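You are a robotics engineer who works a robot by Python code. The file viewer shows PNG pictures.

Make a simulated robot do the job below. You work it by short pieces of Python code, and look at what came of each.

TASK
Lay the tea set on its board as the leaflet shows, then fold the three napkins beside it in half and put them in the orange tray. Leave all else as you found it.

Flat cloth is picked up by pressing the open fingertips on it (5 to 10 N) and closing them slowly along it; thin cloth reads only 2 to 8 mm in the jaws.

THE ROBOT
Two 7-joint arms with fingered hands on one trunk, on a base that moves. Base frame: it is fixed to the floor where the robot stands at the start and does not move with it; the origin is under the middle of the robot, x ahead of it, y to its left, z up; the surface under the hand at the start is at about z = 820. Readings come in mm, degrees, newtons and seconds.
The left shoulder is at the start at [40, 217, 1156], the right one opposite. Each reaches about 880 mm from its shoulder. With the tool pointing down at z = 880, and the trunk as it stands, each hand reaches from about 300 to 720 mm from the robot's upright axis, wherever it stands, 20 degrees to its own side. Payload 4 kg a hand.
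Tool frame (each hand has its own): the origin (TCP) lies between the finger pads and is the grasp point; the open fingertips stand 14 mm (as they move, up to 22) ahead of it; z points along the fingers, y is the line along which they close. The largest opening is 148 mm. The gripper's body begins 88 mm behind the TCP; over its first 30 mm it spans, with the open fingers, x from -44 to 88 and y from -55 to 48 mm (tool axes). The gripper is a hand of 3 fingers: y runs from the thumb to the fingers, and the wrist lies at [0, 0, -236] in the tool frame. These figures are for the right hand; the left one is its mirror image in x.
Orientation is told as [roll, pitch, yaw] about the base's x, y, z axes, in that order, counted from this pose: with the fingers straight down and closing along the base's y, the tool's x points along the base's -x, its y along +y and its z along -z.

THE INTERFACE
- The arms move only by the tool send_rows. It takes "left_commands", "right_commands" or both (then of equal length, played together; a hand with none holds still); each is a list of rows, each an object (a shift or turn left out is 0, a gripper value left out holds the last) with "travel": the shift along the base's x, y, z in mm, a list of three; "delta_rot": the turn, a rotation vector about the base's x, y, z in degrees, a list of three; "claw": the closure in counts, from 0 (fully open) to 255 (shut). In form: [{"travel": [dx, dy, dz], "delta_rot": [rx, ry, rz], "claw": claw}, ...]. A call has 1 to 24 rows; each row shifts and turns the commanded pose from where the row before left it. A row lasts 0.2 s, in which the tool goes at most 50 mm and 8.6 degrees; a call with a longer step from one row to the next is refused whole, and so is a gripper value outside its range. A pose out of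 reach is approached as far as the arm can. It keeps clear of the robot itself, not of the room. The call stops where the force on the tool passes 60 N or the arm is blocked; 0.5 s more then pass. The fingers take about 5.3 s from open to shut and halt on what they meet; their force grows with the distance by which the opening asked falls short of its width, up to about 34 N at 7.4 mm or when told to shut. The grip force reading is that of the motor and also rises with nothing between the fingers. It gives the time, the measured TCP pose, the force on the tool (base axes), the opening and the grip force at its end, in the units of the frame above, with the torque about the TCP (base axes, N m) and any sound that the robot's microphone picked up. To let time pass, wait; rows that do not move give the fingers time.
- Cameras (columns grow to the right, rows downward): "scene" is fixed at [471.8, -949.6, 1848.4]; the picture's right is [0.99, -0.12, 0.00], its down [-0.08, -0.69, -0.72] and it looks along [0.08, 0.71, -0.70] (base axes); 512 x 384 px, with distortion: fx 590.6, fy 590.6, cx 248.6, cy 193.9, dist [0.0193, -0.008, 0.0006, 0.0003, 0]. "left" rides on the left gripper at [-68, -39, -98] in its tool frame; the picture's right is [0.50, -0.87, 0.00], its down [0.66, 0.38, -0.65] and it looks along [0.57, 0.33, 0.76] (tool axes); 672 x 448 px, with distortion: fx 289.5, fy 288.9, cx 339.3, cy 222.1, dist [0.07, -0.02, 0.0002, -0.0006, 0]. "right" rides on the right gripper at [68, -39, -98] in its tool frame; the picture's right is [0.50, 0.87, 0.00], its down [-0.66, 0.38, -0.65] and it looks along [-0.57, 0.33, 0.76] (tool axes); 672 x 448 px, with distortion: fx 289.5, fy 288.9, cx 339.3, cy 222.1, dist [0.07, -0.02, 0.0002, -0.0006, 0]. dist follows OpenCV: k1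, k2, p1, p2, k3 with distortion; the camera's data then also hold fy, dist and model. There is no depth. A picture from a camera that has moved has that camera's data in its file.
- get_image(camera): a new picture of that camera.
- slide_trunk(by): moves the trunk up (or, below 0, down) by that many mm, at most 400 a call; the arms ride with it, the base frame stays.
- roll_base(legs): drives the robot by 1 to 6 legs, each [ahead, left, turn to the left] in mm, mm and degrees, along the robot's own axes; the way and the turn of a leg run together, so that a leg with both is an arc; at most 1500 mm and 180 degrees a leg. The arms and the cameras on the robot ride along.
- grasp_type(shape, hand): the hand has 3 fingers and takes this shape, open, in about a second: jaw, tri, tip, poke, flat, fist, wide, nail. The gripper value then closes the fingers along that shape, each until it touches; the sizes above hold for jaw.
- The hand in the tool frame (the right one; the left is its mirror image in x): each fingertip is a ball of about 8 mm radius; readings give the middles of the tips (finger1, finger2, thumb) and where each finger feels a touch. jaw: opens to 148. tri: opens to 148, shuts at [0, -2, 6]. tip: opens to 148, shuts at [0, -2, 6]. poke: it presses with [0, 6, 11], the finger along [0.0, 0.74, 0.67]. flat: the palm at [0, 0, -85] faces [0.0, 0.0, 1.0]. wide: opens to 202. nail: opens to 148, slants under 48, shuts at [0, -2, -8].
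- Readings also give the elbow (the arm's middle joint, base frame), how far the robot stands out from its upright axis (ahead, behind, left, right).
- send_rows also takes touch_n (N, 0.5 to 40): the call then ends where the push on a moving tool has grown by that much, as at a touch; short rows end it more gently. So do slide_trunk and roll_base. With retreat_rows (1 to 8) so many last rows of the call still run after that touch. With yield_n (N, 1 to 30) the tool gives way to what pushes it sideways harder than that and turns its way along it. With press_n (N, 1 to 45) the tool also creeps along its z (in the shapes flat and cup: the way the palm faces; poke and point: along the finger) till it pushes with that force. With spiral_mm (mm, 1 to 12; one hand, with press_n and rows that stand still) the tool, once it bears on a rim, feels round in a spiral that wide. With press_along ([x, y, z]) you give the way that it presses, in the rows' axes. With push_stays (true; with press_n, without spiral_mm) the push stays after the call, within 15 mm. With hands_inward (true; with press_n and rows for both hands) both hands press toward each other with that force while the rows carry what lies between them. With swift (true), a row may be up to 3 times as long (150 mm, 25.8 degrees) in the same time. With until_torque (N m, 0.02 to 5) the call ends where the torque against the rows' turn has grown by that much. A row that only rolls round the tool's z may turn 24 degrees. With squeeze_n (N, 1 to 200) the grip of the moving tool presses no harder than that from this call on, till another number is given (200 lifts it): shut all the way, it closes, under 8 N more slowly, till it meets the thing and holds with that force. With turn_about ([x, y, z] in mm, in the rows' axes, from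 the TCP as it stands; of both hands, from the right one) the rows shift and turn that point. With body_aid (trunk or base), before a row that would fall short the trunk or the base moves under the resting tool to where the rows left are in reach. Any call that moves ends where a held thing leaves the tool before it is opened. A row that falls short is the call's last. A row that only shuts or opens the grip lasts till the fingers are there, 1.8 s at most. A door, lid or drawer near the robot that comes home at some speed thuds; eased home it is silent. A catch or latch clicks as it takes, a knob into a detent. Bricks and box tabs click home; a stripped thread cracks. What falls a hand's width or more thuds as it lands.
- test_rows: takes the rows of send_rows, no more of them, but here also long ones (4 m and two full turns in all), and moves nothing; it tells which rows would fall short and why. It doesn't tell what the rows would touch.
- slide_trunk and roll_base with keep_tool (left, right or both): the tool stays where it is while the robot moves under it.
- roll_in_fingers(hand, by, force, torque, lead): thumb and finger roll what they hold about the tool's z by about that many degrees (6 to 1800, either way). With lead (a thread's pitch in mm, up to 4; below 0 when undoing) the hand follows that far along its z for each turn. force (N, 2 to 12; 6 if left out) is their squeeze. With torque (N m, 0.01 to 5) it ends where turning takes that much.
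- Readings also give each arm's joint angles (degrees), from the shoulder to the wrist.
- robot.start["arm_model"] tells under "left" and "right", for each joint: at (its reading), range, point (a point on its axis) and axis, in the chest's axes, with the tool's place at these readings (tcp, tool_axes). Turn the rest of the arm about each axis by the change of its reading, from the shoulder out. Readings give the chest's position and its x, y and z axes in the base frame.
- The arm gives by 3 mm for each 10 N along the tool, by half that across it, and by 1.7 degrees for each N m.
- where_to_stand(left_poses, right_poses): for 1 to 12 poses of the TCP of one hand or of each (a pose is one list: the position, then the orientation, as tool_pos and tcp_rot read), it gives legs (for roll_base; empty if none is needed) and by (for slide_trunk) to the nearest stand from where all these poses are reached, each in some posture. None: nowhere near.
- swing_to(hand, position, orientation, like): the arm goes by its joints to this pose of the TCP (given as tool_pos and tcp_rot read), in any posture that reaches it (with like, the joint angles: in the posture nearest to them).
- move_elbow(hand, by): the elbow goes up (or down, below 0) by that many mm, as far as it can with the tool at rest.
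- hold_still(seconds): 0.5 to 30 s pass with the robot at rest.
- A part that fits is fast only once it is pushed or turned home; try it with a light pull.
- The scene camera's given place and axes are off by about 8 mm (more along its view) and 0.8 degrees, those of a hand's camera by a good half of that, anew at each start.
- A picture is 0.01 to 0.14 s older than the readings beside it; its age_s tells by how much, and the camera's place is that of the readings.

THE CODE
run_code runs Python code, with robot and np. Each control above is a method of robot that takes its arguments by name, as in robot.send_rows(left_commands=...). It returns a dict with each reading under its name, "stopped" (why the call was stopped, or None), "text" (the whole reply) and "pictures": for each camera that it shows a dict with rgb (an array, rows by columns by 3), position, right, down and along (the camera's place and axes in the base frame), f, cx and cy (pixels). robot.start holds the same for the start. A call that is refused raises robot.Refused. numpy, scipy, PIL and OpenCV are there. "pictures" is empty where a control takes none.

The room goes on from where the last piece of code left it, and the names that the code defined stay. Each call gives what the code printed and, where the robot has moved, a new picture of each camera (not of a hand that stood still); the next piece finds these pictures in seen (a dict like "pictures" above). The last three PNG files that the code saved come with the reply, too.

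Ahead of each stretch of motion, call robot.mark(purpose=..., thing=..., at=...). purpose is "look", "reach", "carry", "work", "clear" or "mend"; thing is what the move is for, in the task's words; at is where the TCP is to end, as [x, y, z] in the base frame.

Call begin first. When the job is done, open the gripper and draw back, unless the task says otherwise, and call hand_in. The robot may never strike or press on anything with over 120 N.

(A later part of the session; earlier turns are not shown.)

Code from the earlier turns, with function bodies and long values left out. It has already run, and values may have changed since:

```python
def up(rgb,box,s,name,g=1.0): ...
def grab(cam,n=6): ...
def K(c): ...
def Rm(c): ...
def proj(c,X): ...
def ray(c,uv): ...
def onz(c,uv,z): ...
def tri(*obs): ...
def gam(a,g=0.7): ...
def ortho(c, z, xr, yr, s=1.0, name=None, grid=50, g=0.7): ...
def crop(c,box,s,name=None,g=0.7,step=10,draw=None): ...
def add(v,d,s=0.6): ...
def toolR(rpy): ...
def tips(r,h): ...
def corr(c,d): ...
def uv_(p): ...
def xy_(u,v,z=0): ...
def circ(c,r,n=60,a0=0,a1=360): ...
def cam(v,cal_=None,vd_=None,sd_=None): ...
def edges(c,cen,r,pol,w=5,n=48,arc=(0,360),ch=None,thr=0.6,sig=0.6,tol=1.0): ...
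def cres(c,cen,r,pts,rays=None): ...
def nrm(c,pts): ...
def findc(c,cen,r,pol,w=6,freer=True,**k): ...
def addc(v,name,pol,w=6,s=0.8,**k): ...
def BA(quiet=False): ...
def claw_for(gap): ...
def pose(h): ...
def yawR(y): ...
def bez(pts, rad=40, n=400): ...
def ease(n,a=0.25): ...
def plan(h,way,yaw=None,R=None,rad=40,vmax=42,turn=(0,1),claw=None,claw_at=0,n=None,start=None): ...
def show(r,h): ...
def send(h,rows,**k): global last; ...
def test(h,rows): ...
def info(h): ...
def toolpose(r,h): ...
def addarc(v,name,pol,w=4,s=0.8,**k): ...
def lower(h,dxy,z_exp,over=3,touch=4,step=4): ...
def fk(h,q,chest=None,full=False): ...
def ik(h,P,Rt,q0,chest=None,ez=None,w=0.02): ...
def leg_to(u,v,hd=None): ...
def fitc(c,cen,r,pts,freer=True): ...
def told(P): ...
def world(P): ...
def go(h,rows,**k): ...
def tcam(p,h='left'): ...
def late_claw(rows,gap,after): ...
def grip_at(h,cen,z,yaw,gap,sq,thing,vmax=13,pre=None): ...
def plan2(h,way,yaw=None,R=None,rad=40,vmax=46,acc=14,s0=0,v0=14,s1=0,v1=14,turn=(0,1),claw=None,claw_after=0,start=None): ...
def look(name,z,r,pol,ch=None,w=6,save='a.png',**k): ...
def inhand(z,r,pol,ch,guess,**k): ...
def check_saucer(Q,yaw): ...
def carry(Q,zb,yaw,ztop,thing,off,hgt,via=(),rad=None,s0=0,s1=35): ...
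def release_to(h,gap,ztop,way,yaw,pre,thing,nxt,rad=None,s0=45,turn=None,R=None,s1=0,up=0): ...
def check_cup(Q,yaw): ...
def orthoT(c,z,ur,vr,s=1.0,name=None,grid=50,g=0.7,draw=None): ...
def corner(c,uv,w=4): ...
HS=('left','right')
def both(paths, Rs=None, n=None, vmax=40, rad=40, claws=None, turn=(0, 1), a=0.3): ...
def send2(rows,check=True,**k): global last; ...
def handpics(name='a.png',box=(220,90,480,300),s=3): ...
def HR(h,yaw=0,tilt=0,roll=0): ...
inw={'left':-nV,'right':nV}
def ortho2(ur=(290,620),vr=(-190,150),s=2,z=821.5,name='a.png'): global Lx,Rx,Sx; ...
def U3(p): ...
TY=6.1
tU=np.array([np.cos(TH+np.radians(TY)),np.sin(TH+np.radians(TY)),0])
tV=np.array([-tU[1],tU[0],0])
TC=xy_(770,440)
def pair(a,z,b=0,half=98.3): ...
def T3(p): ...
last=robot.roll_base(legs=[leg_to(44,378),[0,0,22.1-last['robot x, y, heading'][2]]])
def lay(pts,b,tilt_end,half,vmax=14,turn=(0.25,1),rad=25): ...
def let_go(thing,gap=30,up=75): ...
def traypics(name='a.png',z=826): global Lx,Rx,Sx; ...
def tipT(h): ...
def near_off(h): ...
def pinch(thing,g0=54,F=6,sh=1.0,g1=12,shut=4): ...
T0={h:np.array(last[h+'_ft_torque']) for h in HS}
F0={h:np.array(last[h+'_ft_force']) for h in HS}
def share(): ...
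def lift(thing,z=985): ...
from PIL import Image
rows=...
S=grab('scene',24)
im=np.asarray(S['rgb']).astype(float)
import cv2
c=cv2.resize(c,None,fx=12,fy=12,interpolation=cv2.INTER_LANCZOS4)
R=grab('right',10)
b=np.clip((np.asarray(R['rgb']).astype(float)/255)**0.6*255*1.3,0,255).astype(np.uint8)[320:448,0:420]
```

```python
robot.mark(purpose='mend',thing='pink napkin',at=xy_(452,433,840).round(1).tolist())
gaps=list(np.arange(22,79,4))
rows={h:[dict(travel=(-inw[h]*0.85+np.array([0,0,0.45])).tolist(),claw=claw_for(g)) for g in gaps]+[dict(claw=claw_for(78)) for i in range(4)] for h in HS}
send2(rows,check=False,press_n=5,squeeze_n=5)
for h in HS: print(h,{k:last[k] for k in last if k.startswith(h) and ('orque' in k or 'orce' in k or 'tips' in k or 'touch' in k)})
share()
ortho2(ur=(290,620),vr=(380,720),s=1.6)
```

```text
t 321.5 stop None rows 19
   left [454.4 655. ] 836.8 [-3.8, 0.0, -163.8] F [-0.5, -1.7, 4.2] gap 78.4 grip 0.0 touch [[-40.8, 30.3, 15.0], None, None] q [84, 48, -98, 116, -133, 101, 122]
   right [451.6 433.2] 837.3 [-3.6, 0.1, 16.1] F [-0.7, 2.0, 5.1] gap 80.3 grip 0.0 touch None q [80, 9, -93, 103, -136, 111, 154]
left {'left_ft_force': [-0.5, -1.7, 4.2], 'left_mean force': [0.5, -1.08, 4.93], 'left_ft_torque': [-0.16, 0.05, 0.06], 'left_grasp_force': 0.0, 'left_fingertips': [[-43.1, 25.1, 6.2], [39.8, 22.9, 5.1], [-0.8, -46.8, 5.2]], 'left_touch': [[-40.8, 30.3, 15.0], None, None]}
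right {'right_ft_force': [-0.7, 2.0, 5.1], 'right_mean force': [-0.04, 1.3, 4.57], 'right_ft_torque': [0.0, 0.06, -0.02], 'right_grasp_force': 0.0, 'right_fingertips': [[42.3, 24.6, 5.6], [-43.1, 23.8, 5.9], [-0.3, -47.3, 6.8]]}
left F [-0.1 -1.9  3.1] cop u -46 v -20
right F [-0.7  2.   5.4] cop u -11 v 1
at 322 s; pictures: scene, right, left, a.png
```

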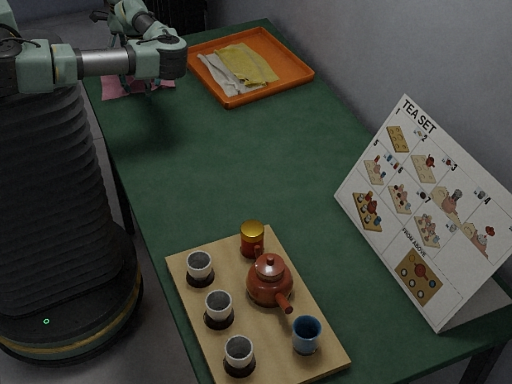

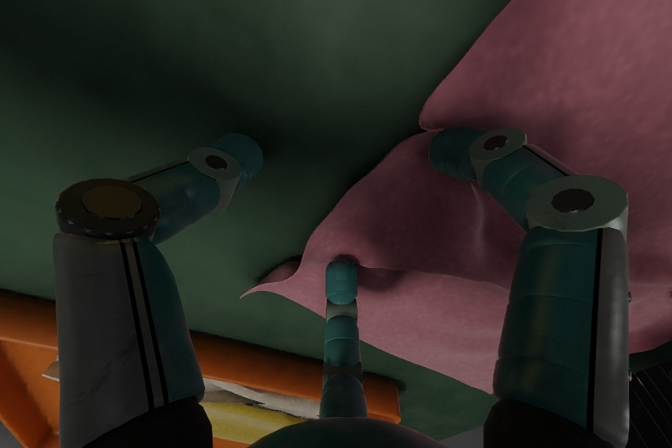

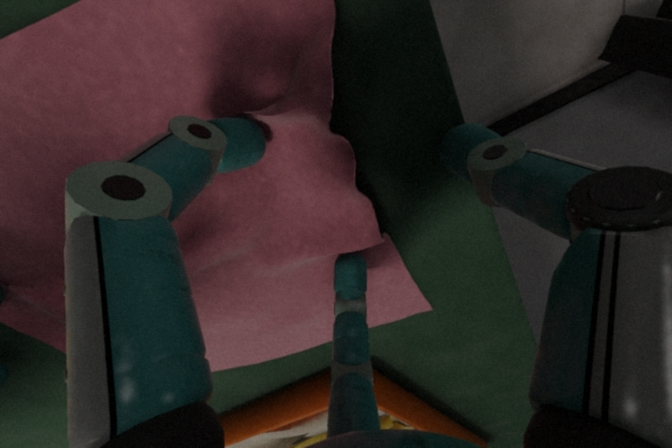

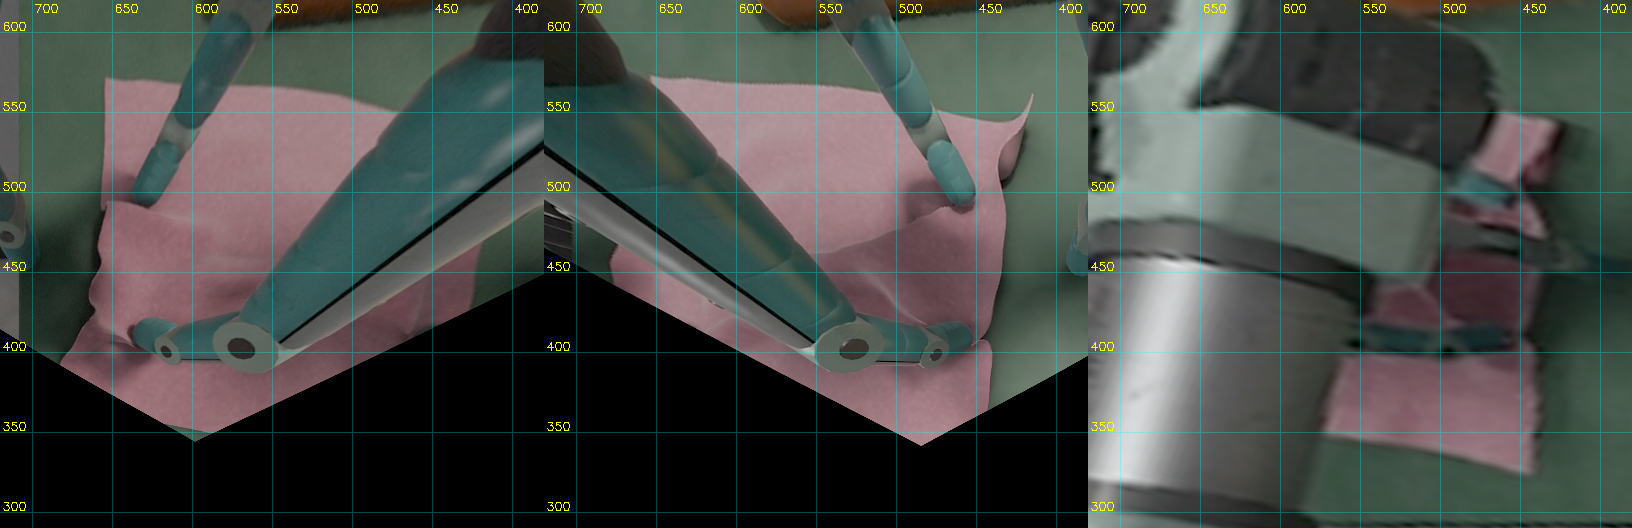

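```python
tgt=pair(-42,892,8,100)
robot.mark(purpose='mend',thing='yellow napkin',at=tgt['right'].round(1).tolist())
P={h:pose(h)[0] for h in HS}
rows=both({h:[P[h]+np.array([0,0,75]),tgt[h]+np.array([0,0,20])-tU*40,tgt[h]] for h in HS},{h:HR(h,TY,8,4) for h in HS},vmax=30,rad=50,claws=claw_for(44),turn=(0.2,0.95))
print([ (r['claw'] if 'claw' in r else None, np.round(r['travel']).tolist()) for r in rows['left']])
```

```text
[(179, [0.0, 0.0, 5.0]), (179, [0.0, 0.0, 13.0]), (179, [1.0, -0.0, 20.0]), (179, [10.0, -2.0, 23.0]), (179, [23.0, -4.0, 13.0]), (179, [27.0, -5.0, 1.0]), (179, [27.0, -5.0, 0.0]), (179, [27.0, -5.0, 0.0]), (179, [27.0, -5.0, 0.0]), (179, [27.0, -5.0, 0.0]), (179, [27.0, -5.0, 0.0]), (179, [27.0, -3.0, -2.0]), (179, [25.0, 1.0, -5.0]), (179, [19.0, 4.0, -6.0]), (179, [11.0, 4.0, -5.0]), (179, [4.0, 2.0, -2.0])]
at 322 s; pictures: none, as the robot has not moved
```

```python
for h in HS:
    for i in range(3): rows[h][i]['claw']=claw_for(78)
send2(rows)
traypics()
```

```text
t 326.3 stop None rows 16
   left [717.2 543.5] 890.2 [-4.3, 8.2, -156.7] F [-0.7, -0.3, 0.6] gap 45.3 grip 0.0 touch None q [89, 7, -94, 44, -127, 99, 99]
   right [738.3 343.1] 889.1 [-4.4, -8.0, 23.3] F [-0.5, 0.2, -0.5] gap 44.0 grip 0.0 touch None q [89, 5, -95, 40, -125, 98, 96]
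at 326 s; pictures: scene, right, left, a.png
```

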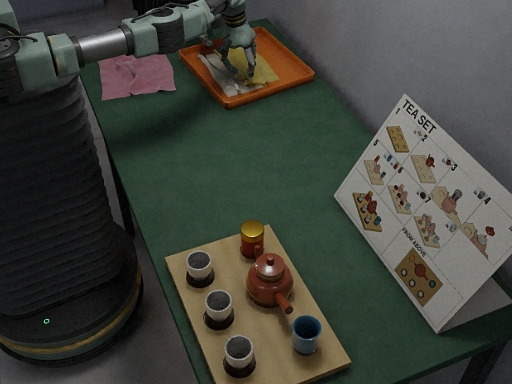

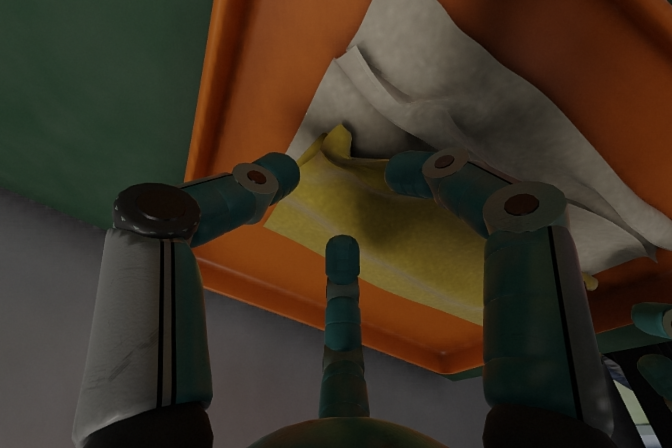

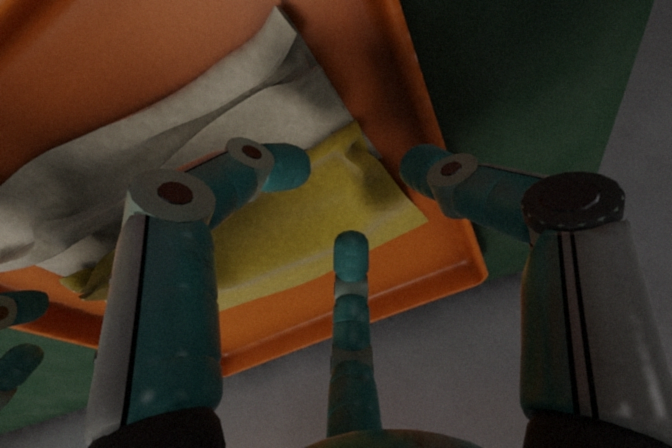

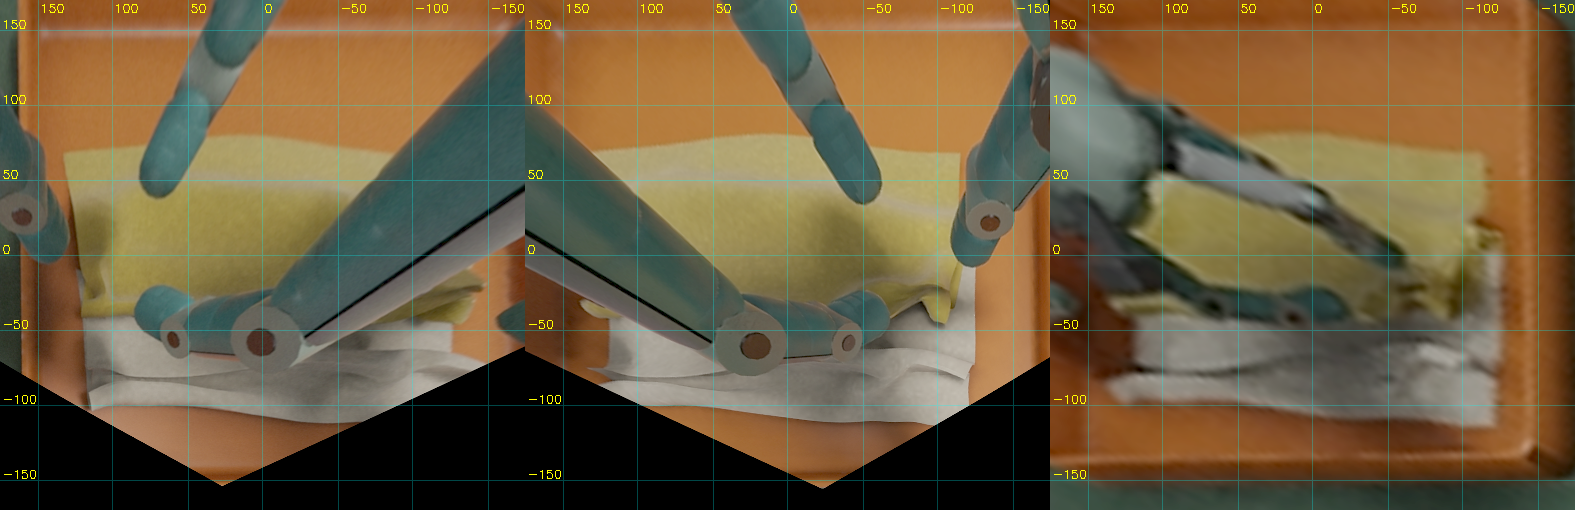

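```python
L=grab('left',10); R=grab('right',10)
def br(im,g=0.6,k=1.25): return np.clip((np.asarray(im).astype(float)/255)**g*255*k,0,255).astype(np.uint8)
def gridcrop(im,box,s):
    x0,y0,x1,y1=box
    c=cv2.resize(br(im)[y0:y1,x0:x1],None,fx=s,fy=s,interpolation=cv2.INTER_CUBIC).copy()
    for x in range((x0//20+1)*20,x1,20):
        X=int((x-x0+0.5)*s); cv2.line(c,(X,0),(X,8),(255,255,0),1); cv2.putText(c,str(x),(X-12,20),0,0.4,(255,255,0),1)
    for y in range((y0//20+1)*20,y1,20):
        Y=int((y-y0+0.5)*s); cv2.line(c,(0,Y),(8,Y),(255,255,0),1); cv2.putText(c,str(y),(10,Y+4),0,0.4,(255,255,0),1)
    return c
Image.fromarray(np.hstack([gridcrop(R['rgb'],(260,80,440,230),5),gridcrop(L['rgb'],(30,200,210,350),5)])).save('a.png')
Image.fromarray(np.hstack([gridcrop(L['rgb'],(270,80,450,230),5),gridcrop(R['rgb'],(490,190,670,340),5)])).save('b.png')
import inspect
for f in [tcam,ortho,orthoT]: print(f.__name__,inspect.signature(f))
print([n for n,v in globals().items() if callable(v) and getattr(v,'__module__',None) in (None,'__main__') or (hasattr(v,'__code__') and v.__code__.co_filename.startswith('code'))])
```

```text
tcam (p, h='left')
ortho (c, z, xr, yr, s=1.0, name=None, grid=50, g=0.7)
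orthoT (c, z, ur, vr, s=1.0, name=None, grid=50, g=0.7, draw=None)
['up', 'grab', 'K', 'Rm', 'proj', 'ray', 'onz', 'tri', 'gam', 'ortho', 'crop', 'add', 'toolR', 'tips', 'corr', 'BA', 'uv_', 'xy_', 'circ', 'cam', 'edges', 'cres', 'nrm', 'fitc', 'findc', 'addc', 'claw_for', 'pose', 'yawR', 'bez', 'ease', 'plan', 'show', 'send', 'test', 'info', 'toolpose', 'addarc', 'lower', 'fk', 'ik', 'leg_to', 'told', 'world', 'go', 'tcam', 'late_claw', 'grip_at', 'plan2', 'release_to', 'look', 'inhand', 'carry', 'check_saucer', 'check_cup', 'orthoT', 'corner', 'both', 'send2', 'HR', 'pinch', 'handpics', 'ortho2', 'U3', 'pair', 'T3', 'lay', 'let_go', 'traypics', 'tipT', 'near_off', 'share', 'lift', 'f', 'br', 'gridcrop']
at 326 s; pictures: a.png, b.png
```

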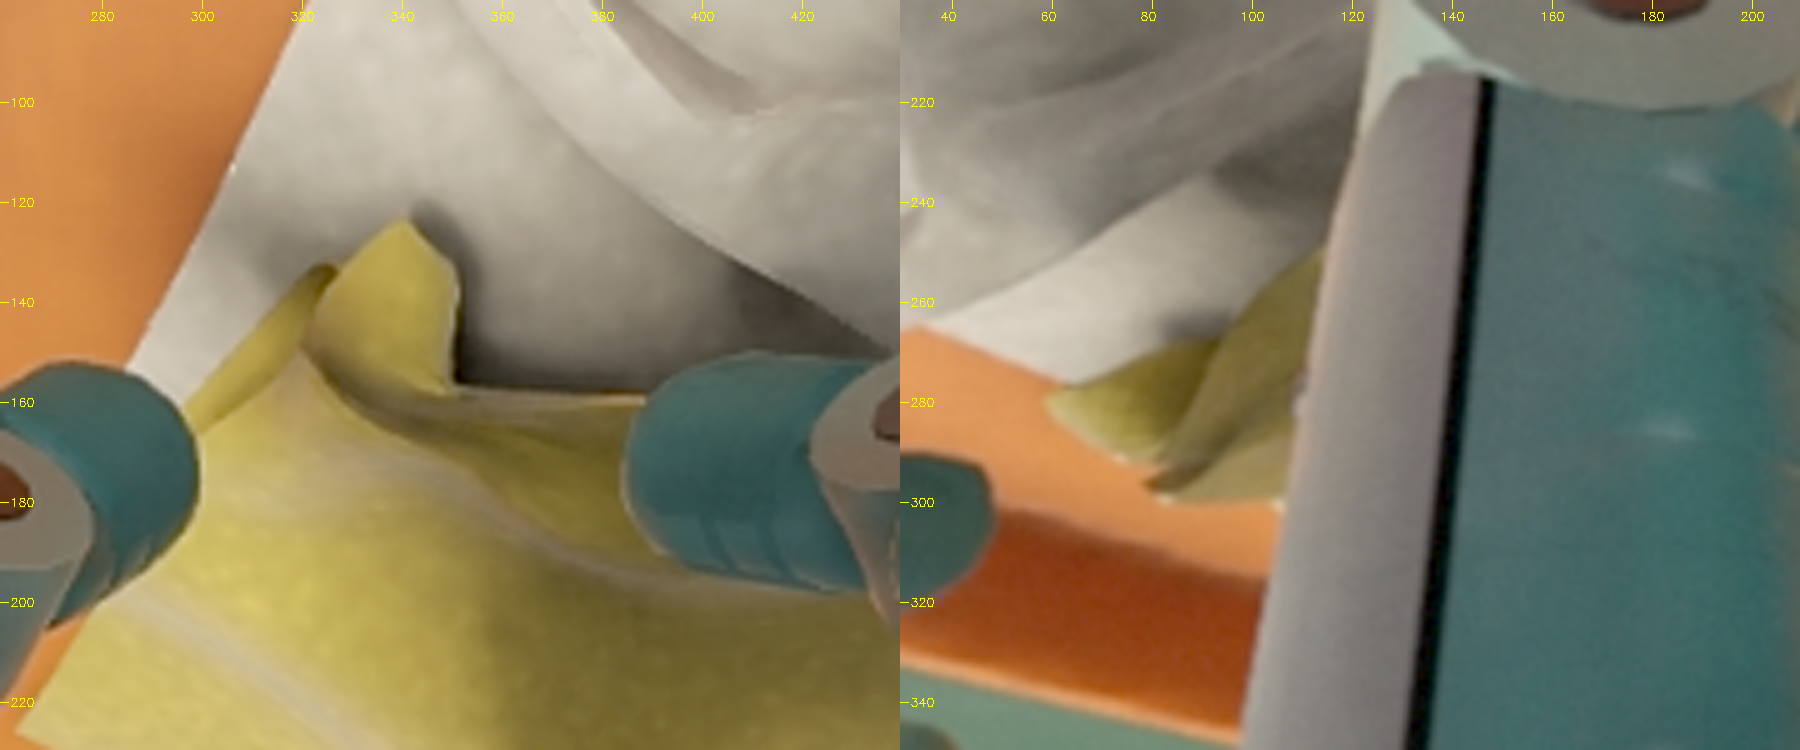

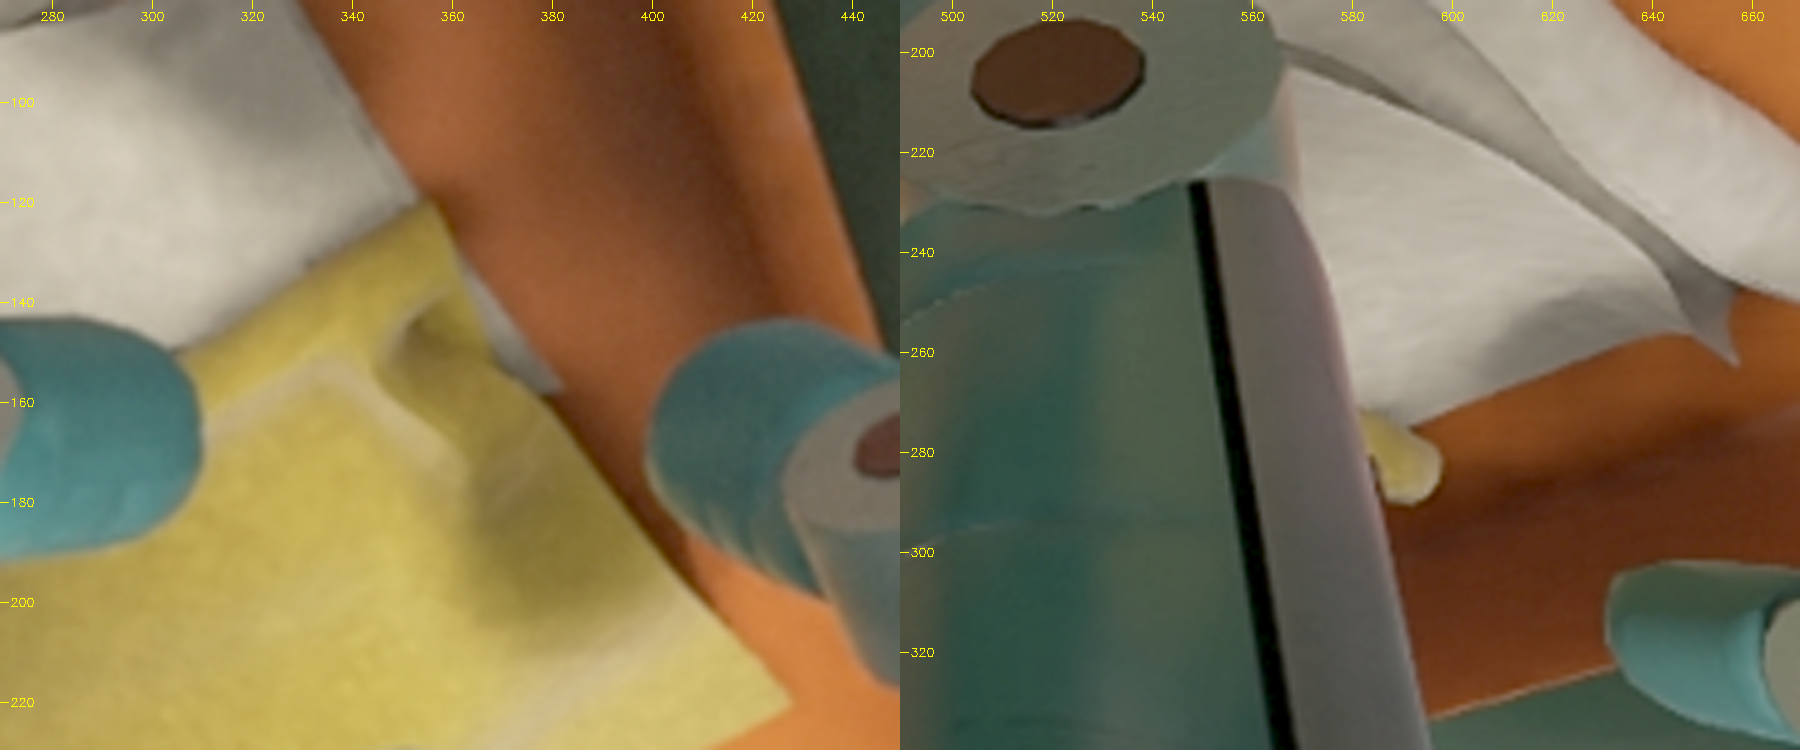

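```python
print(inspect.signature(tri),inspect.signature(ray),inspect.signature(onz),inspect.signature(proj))
cL=tcam(L,'left'); cR=tcam(R,'right')
def tri2(pl,pr):
    o1=np.array(cL['position']);o2=np.array(cR['position'])
    q1=np.array(onz(cL,*pl,800)) ; q2=np.array(onz(cR,*pr,800))
    if len(q1)==2: q1=np.r_[q1,800];q2=np.r_[q2,800]
    d1=q1-o1;d2=q2-o2
    t=np.linalg.lstsq(np.c_[d1,-d2],o2-o1,rcond=None)[0]
    p1=o1+t[0]*d1;p2=o2+t[1]*d2
    return np.round(T3((p1+p2)/2),1),round(np.linalg.norm(p1-p2),1)
try:
    print('right nose',tri2((59,280),(340,124)))
    print('right nose back',tri2((80,292),(350,158)))
    print('right ridge',tri2((79,297),(322,146)))
    print('left end',tri2((357,121),(597,282)))
    print('left end top',tri2((362,134),(591,290)))
    print('white left pleat',tri2((296,35),(657,262)))
except Exception as e: print('err',e)
```

```text
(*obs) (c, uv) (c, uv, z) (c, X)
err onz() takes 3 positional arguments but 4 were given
at 326 s; pictures: none, as the robot has not moved
```

```python
def tri2(pl,pr):
    o1=np.array(cL['position']);o2=np.array(cR['position'])
    q1=np.array(onz(cL,pl,800)) ; q2=np.array(onz(cR,pr,800))
    if len(q1)==2: q1=np.r_[q1,800];q2=np.r_[q2,800]
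    d1=q1-o1;d2=q2-o2
    t=np.linalg.lstsq(np.c_[d1,-d2],o2-o1,rcond=None)[0]
    p1=o1+t[0]*d1;p2=o2+t[1]*d2
    return np.round(T3((p1+p2)/2),1),round(np.linalg.norm(p1-p2),1)
print('right nose',tri2((59,280),(340,124)))
print('right nose back',tri2((80,292),(350,158)))
print('right ridge',tri2((79,297),(322,146)))
print('left end',tri2((357,121),(597,282)))
print('left end top',tri2((362,134),(591,290)))
print('white left pleat',tri2((296,35),(657,262)))
print([ (h,T3(pose(h)[0]).round(1)) for h in HS])
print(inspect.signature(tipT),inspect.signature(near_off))
for h in HS:
    p,Rr=pose(h)
    print(h,last[h+'_fingertips'],last[h+'_tcp_rot'])
```

```text
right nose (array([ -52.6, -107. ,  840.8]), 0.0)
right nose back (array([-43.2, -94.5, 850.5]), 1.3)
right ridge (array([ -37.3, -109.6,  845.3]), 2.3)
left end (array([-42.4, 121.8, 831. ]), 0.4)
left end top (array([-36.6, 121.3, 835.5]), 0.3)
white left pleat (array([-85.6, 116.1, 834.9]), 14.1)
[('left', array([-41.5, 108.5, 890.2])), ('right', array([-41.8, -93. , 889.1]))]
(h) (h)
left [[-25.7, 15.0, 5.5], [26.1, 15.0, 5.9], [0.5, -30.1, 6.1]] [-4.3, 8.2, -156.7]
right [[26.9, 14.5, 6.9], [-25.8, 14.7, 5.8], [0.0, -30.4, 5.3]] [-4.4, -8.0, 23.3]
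at 326 s; pictures: none, as the robot has not moved
```

```python
def TP(a,b,z): 
    p=np.array(TC,float)[:3].copy() if len(TC)==3 else np.r_[TC,0]
    p=p+tU*a+tV*b; p[2]=z; return p
print(T3(TP(-35,111,851)))
tgt={'left':TP(-35,111,853),'right':TP(-41,-97,852)}
robot.mark(purpose='mend',thing='yellow napkin',at=tgt['right'].round(1).tolist())
rows=both({h:[tgt[h]] for h in HS},{h:HR(h,TY,4,4) for h in HS},vmax=12,claws=claw_for(37))
send2(rows)
print([ (h,T3(pose(h)[0]).round(1),tipT(h)) for h in HS])
handpics()
```

```text
[-35. 111. 851.]
NOT SENT left hand would fall short: row 4 (row 4: the arm is stretched; short by 3.0 mm and 0.0 degrees; the last pose is in reach with the trunk moved by -50.0 mm; with body_aid the robot looks for a place from which the rows are in reach)
left fingertips at the last pose, as now bent (base frame): [[513.0, 711.0, 845.0], [561.0, 732.0, 848.0], [519.0, 763.0, 849.0]]
right fingertips at the last pose, as now bent (base frame): [[578.0, 545.0, 843.0], [626.0, 565.0, 847.0], [619.0, 514.0, 848.0]]
[('left', array([-41.5, 108.5, 890.2]), [[-65.9, 93.9, 880.0], [-14.6, 94.1, 887.0], [-40.5, 139.0, 886.5]]), ('right', array([-41.8, -93. , 889.1]), [[-67.3, -79.1, 877.4], [-15.3, -78.7, 885.8], [-41.3, -123.7, 886.2]])]
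at 326 s; pictures: scene, a.png
```

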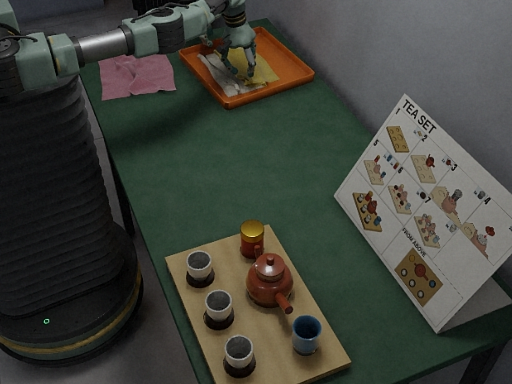

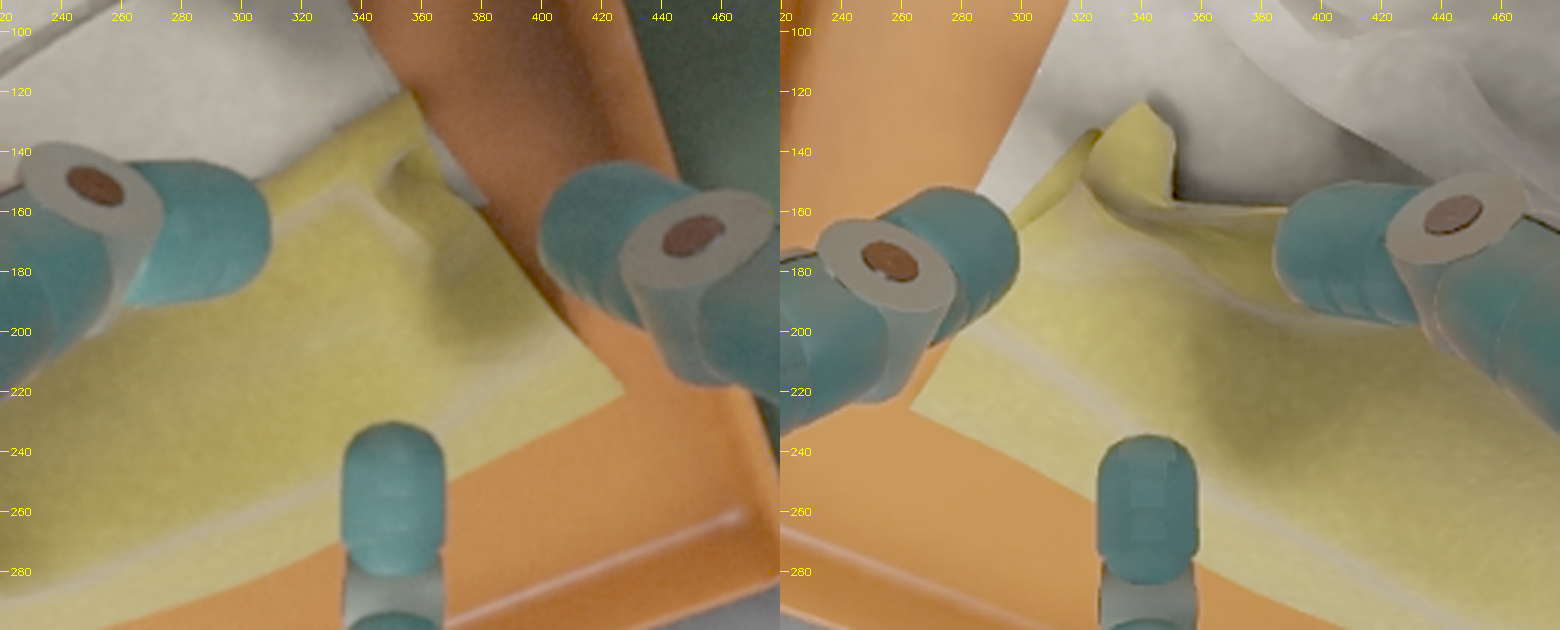

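```python
tgt={'left':TP(-37,111,852),'right':TP(-40,-97,853)}
robot.mark(purpose='mend',thing='yellow napkin',at=tgt['right'].round(1).tolist())
rows=both({h:[tgt[h]] for h in HS},{h:HR(h,TY,9,4) for h in HS},vmax=12,claws=claw_for(37))
ex={h:rows[h]+[dict(travel=(tU*9+np.array([0,0,-11])).tolist())] for h in HS}
print(robot.test_rows(left_commands=ex['left'],right_commands=ex['right'])['text'][:400])
send2(rows)
print([ (h,T3(pose(h)[0]).round(1),tipT(h)) for h in HS])
handpics()
```

```text
every row is in reach
left fingertips at the last pose, as now bent (base frame): [[520.0, 714.0, 831.0], [568.0, 735.0, 838.0], [526.0, 766.0, 837.0]]
right fingertips at the last pose, as now bent (base frame): [[588.0, 549.0, 831.0], [635.0, 569.0, 839.0], [629.0, 518.0, 838.0]]
t 327.7 stop None rows 4
   left [721.3 546.5] 851.9 [-3.8, 8.7, -156.7] F [-0.5, -0.1, 0.3] gap 36.3 grip 0.0 touch None q [85, 6, -94, 41, -127, 94, 100]
   right [740.4 339.2] 853.4 [-4.1, -8.9, 23.3] F [-0.1, 0.4, 0.0] gap 36.9 grip 0.1 touch None q [85, 5, -95, 40, -126, 93, 98]
[('left', array([-37.1, 111.1, 851.9]), [[-58.7, 98.2, 841.8], [-13.6, 97.3, 848.4], [-35.9, 137.5, 847.4]]), ('right', array([-40.2, -97.1, 853.4]), [[-62.4, -84.6, 843.2], [-16.3, -84.0, 850.2], [-39.3, -123.9, 849.8]])]
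at 328 s; pictures: scene, right, left, a.png
```

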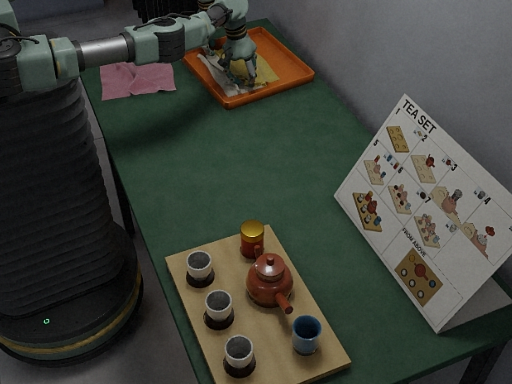

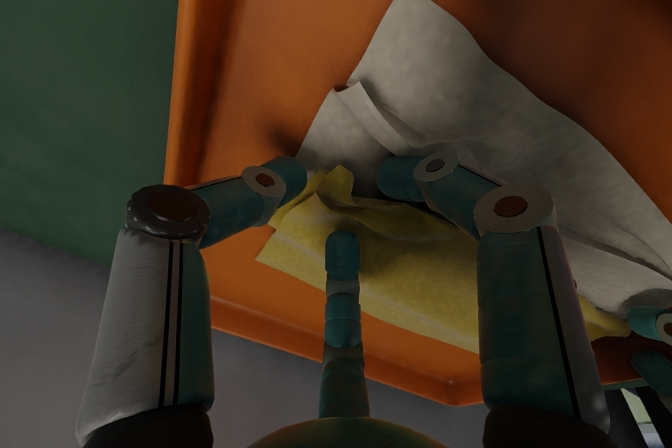

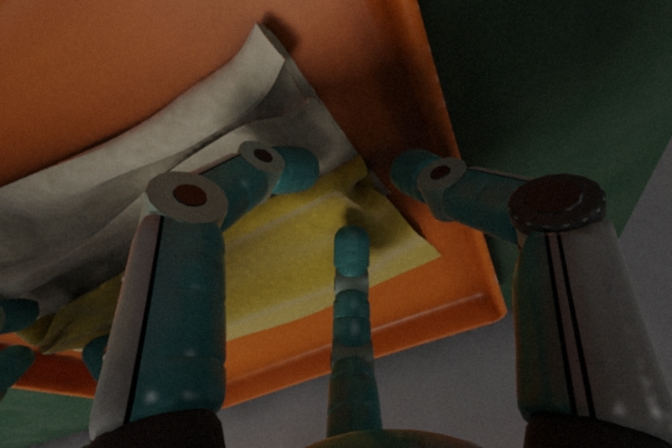

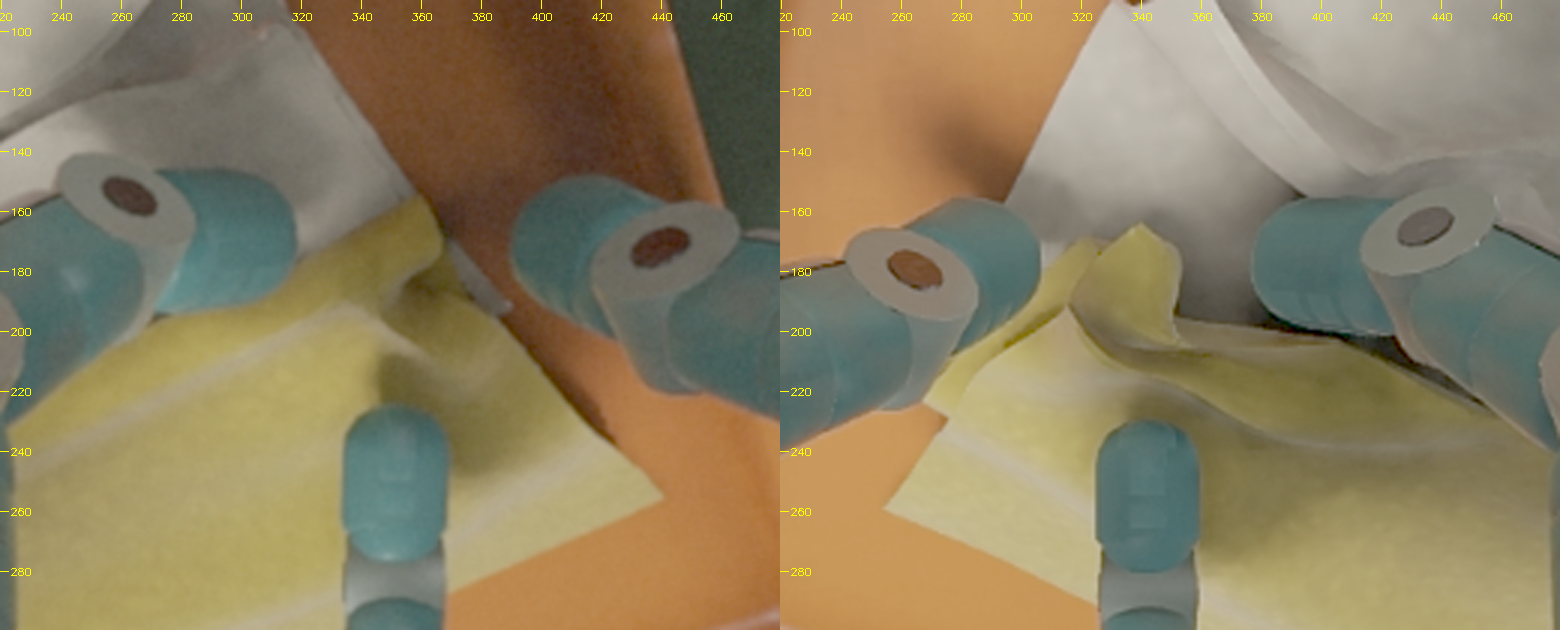

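```python
robot.mark(purpose='mend',thing='yellow napkin',at=TP(-39,-95,845).round(1).tolist())
gaps=[37,37,33,29,25,21,17,13]
Z=np.array([0,0,1.0])
dl=[-Z*2.5,-Z*2.0]+[tU*1.3-tV*0.7-Z*0.95]*6
dr=[-Z*1.0,-Z*1.0]+[tU*0.3+tV*0.3-Z*1.0]*6
rows={'left':[dict(travel=d.tolist(),claw=claw_for(g)) for d,g in zip(dl,gaps)]+[dict(claw=255)]*3,
      'right':[dict(travel=d.tolist(),claw=claw_for(g)) for d,g in zip(dr,gaps)]+[dict(claw=255)]*3}
send2(rows,squeeze_n=5)
print([ (h,T3(pose(h)[0]).round(1),tipT(h)) for h in HS])
handpics()
```

```text
t 331.7 stop None rows 11
   left [729.6 542.8] 842.3 [-3.8, 8.7, -156.7] F [-0.6, -0.4, 0.5] gap 13.6 grip 4.9 touch None q [84, 2, -93, 33, -126, 92, 96]
   right [742.2 341.5] 845.0 [-4.1, -8.9, 23.3] F [-0.2, 0.1, -0.9] gap 15.2 grip 5.0 touch None q [84, 4, -94, 38, -126, 92, 98]
[('left', array([-29.3, 106.5, 842.3]), [[-36.3, 103.0, 837.0], [-19.2, 102.2, 840.1], [-28.1, 117.4, 839.4]]), ('right', array([-38.1, -95. , 845. ]), [[-46.6, -90.4, 840.9], [-28.2, -88.8, 843.2], [-36.9, -106.4, 841.7]])]
at 332 s; pictures: scene, right, left, a.png
```

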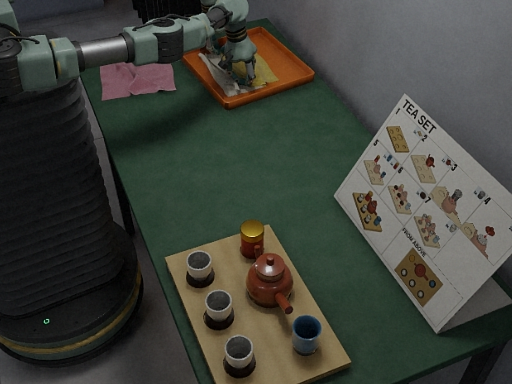

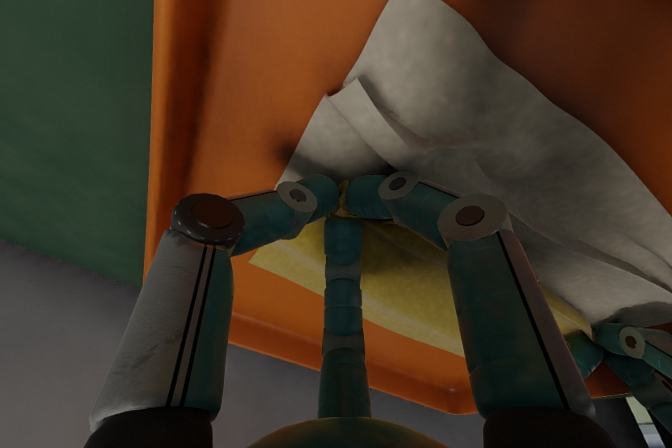

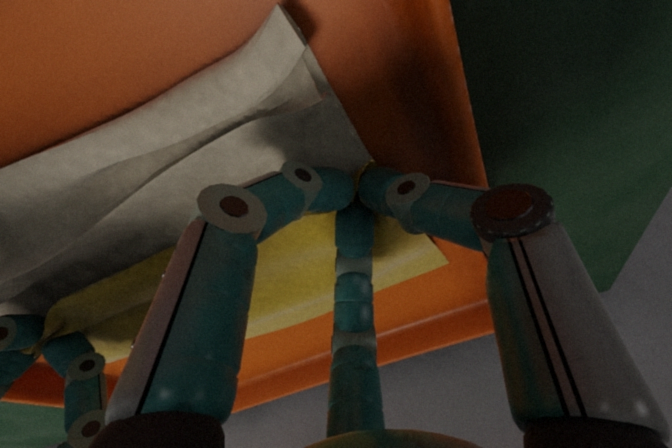

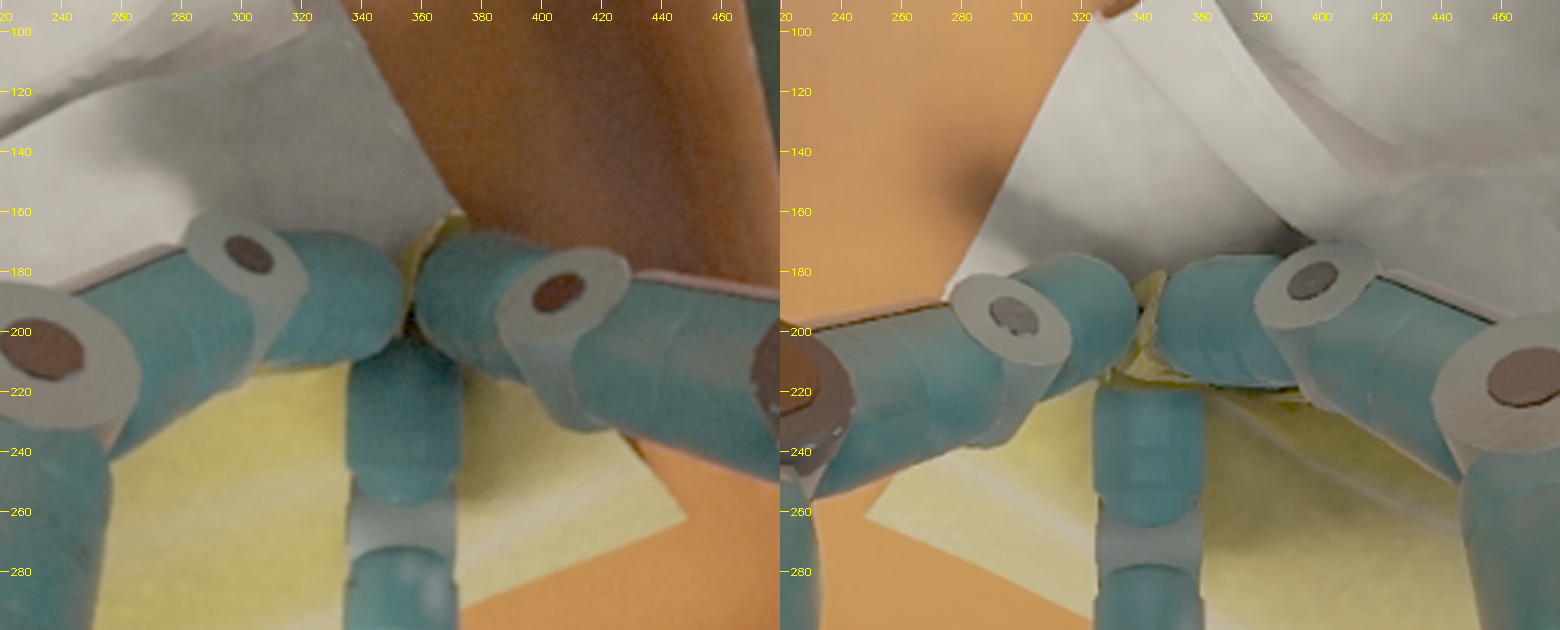

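```python
tgt={'left':TP(-58,105,908),'right':TP(-58,-95,908)}
robot.mark(purpose='mend',thing='yellow napkin',at=tgt['right'].round(1).tolist())
P={h:pose(h)[0] for h in HS}
rows=both({h:[P[h]+Z*40,tgt[h]] for h in HS},{h:HR(h,TY,16,4) for h in HS},vmax=11,rad=30,claws=255)
for h in HS: rows[h]=[dict(claw=255)]+rows[h]
send2(rows,squeeze_n=11)
print([ (h,T3(pose(h)[0]).round(1)) for h in HS])
L=grab('left',6); R=grab('right',6)
Image.fromarray(np.hstack([br(L['rgb'])[::-1,::-1],br(R['rgb'])[::-1,::-1]])).resize((1920,640),Image.BICUBIC).save('b.png')
S=grab('scene',16)
Image.fromarray(cv2.resize(br(S['rgb'],0.8)[10:110,175:305],None,fx=9,fy=9,interpolation=cv2.INTER_LANCZOS4)).save('c.png')
```

```text
t 335.3 stop None rows 10
   left [701.3 539.3] 907.7 [-4.1, 16.0, -156.8] F [0.3, -0.6, -0.5] gap 11.2 grip 10.8 touch None q [90, 15, -94, 66, -133, 96, 116]
   right [722.1 339.1] 908.5 [-4.0, -15.9, 23.4] F [0.7, 0.8, -1.0] gap 13.3 grip 11.2 touch None q [90, 14, -95, 65, -131, 94, 114]
[('left', array([-57.8, 106. , 907.7])), ('right', array([-58.3, -95.3, 908.5]))]
at 336 s; pictures: scene, right, left, b.png, c.png
```

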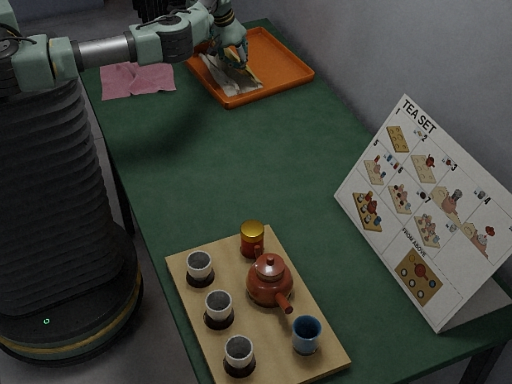

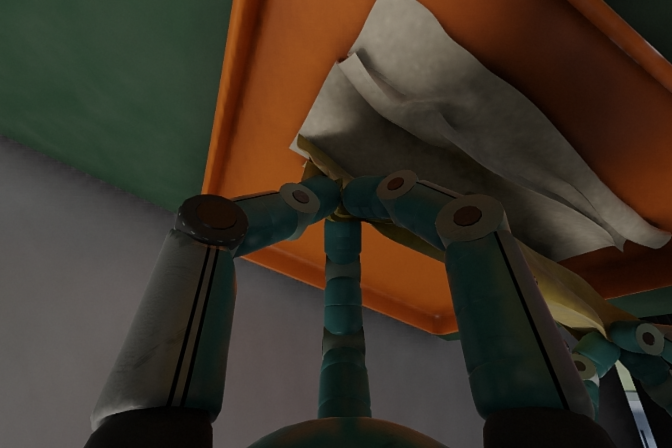

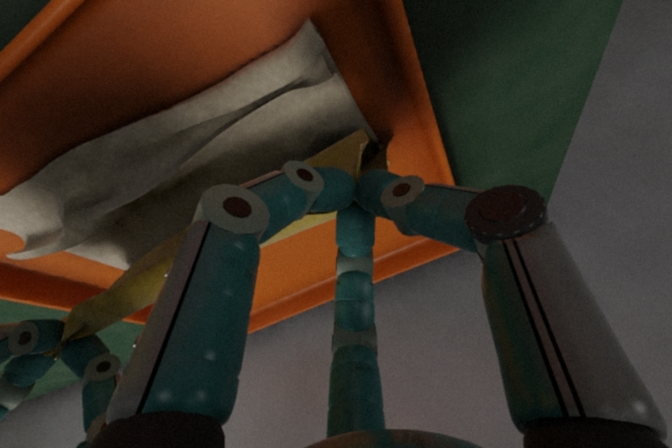

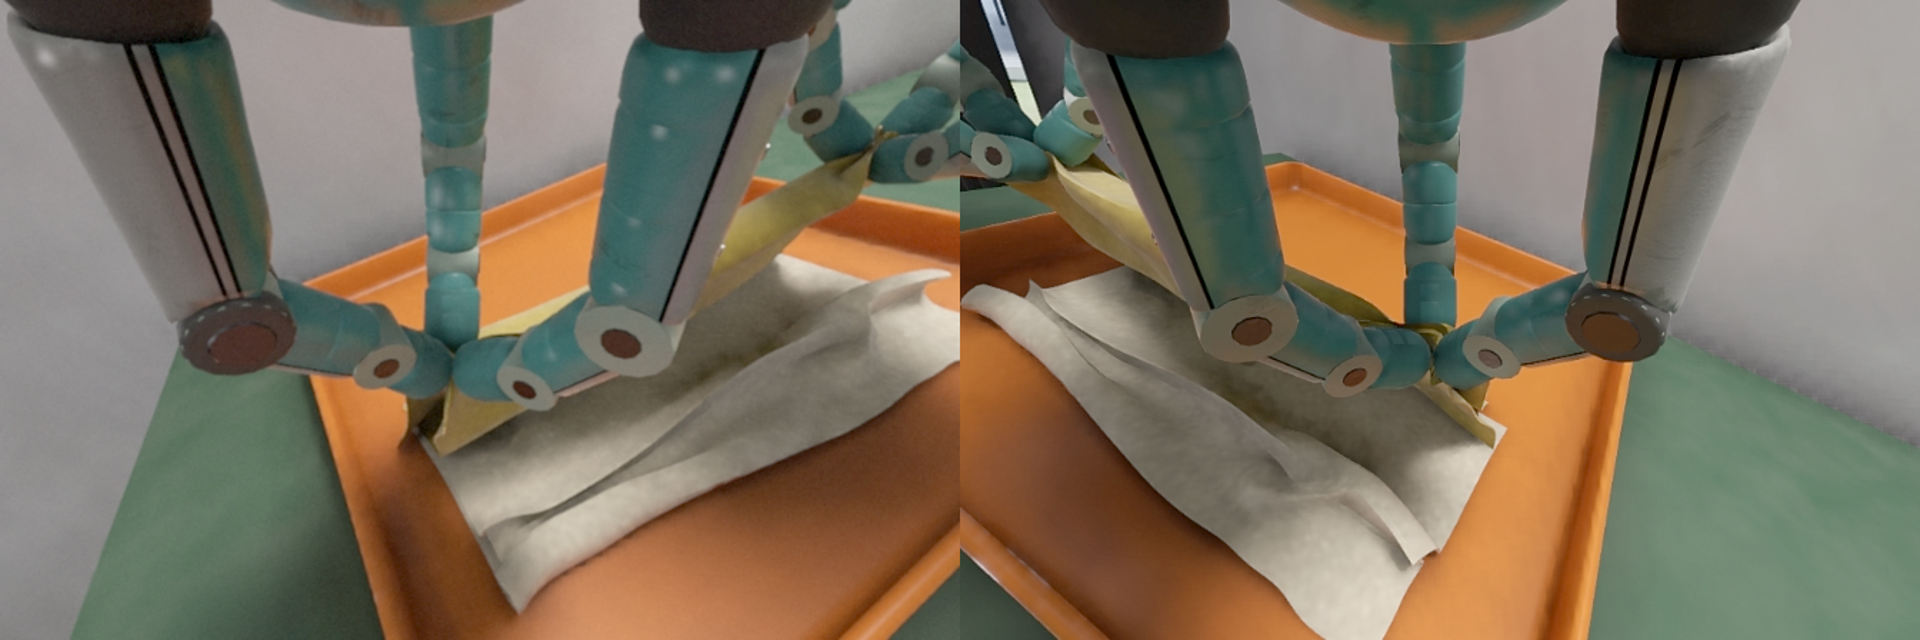

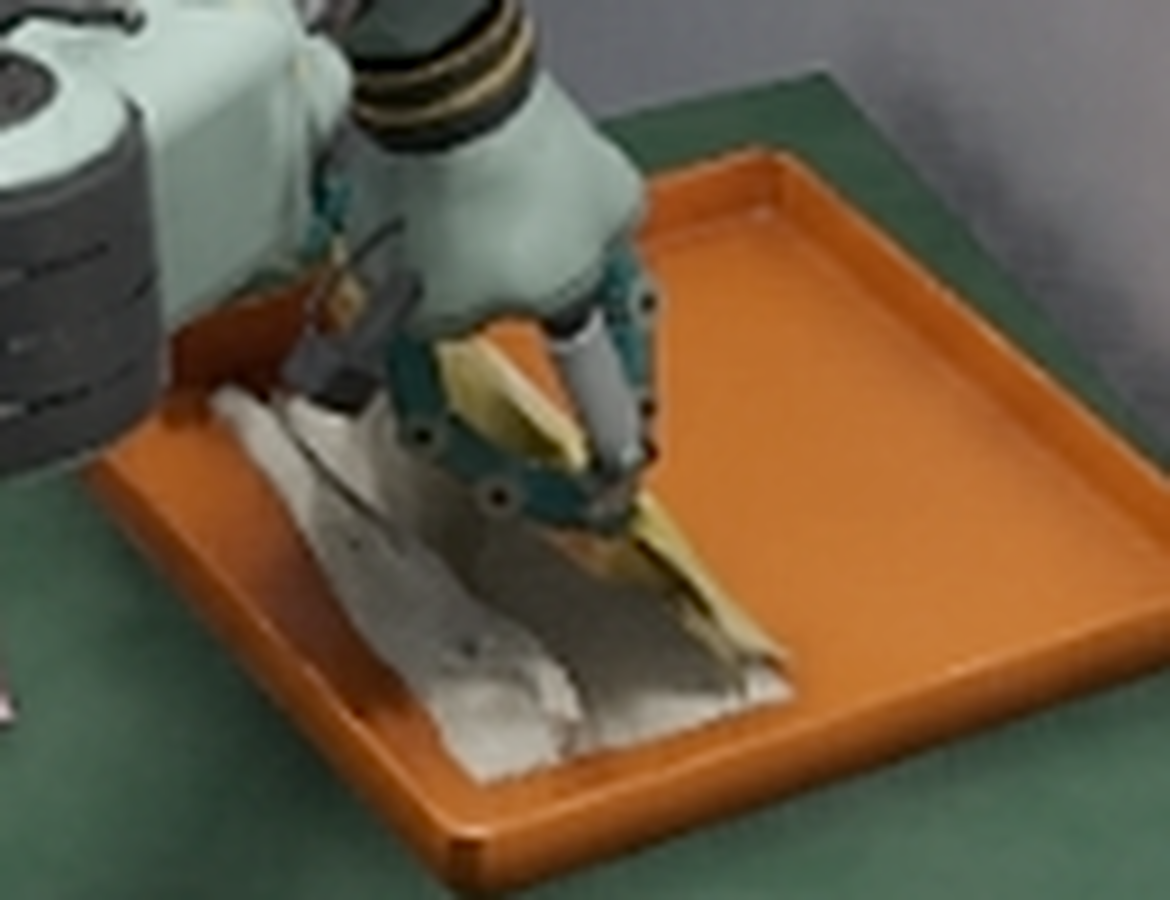

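```python
cL=tcam(L,'left'); cR=tcam(R,'right')
Image.fromarray(np.hstack([gridcrop(L['rgb'],(270,100,430,220),5.5),gridcrop(R['rgb'],(260,100,420,220),5.5)])).save('b.png')
def o3(c,uv,z):
    q=np.array(onz(c,uv,z)); 
    return T3(np.r_[q[:2],z]).round(1)
for z in (826,830,836):
    print(z,'L bottom',o3(cL,(362,129),z),'L top',o3(cL,(390,140),z),'R bottom',o3(cR,(298,134),z),'R top',o3(cR,(301,168),z))
traypics(z=829)
```

```text
826 L bottom [-26.5 116.9 826. ] L top [ -6.4 129.9 826. ] R bottom [ -14.1 -124.   826. ] R top [  14.3 -110.2  826. ]
830 L bottom [-29.6 117.2 830. ] L top [-10.  129.9 830. ] R bottom [ -17.6 -124.1  830. ] R top [  10.2 -110.7  830. ]
836 L bottom [-34.4 117.8 836. ] L top [-15.5 130.  836. ] R bottom [ -22.7 -124.4  836. ] R top [   4.  -111.4  836. ]
at 336 s; pictures: b.png, a.png
```

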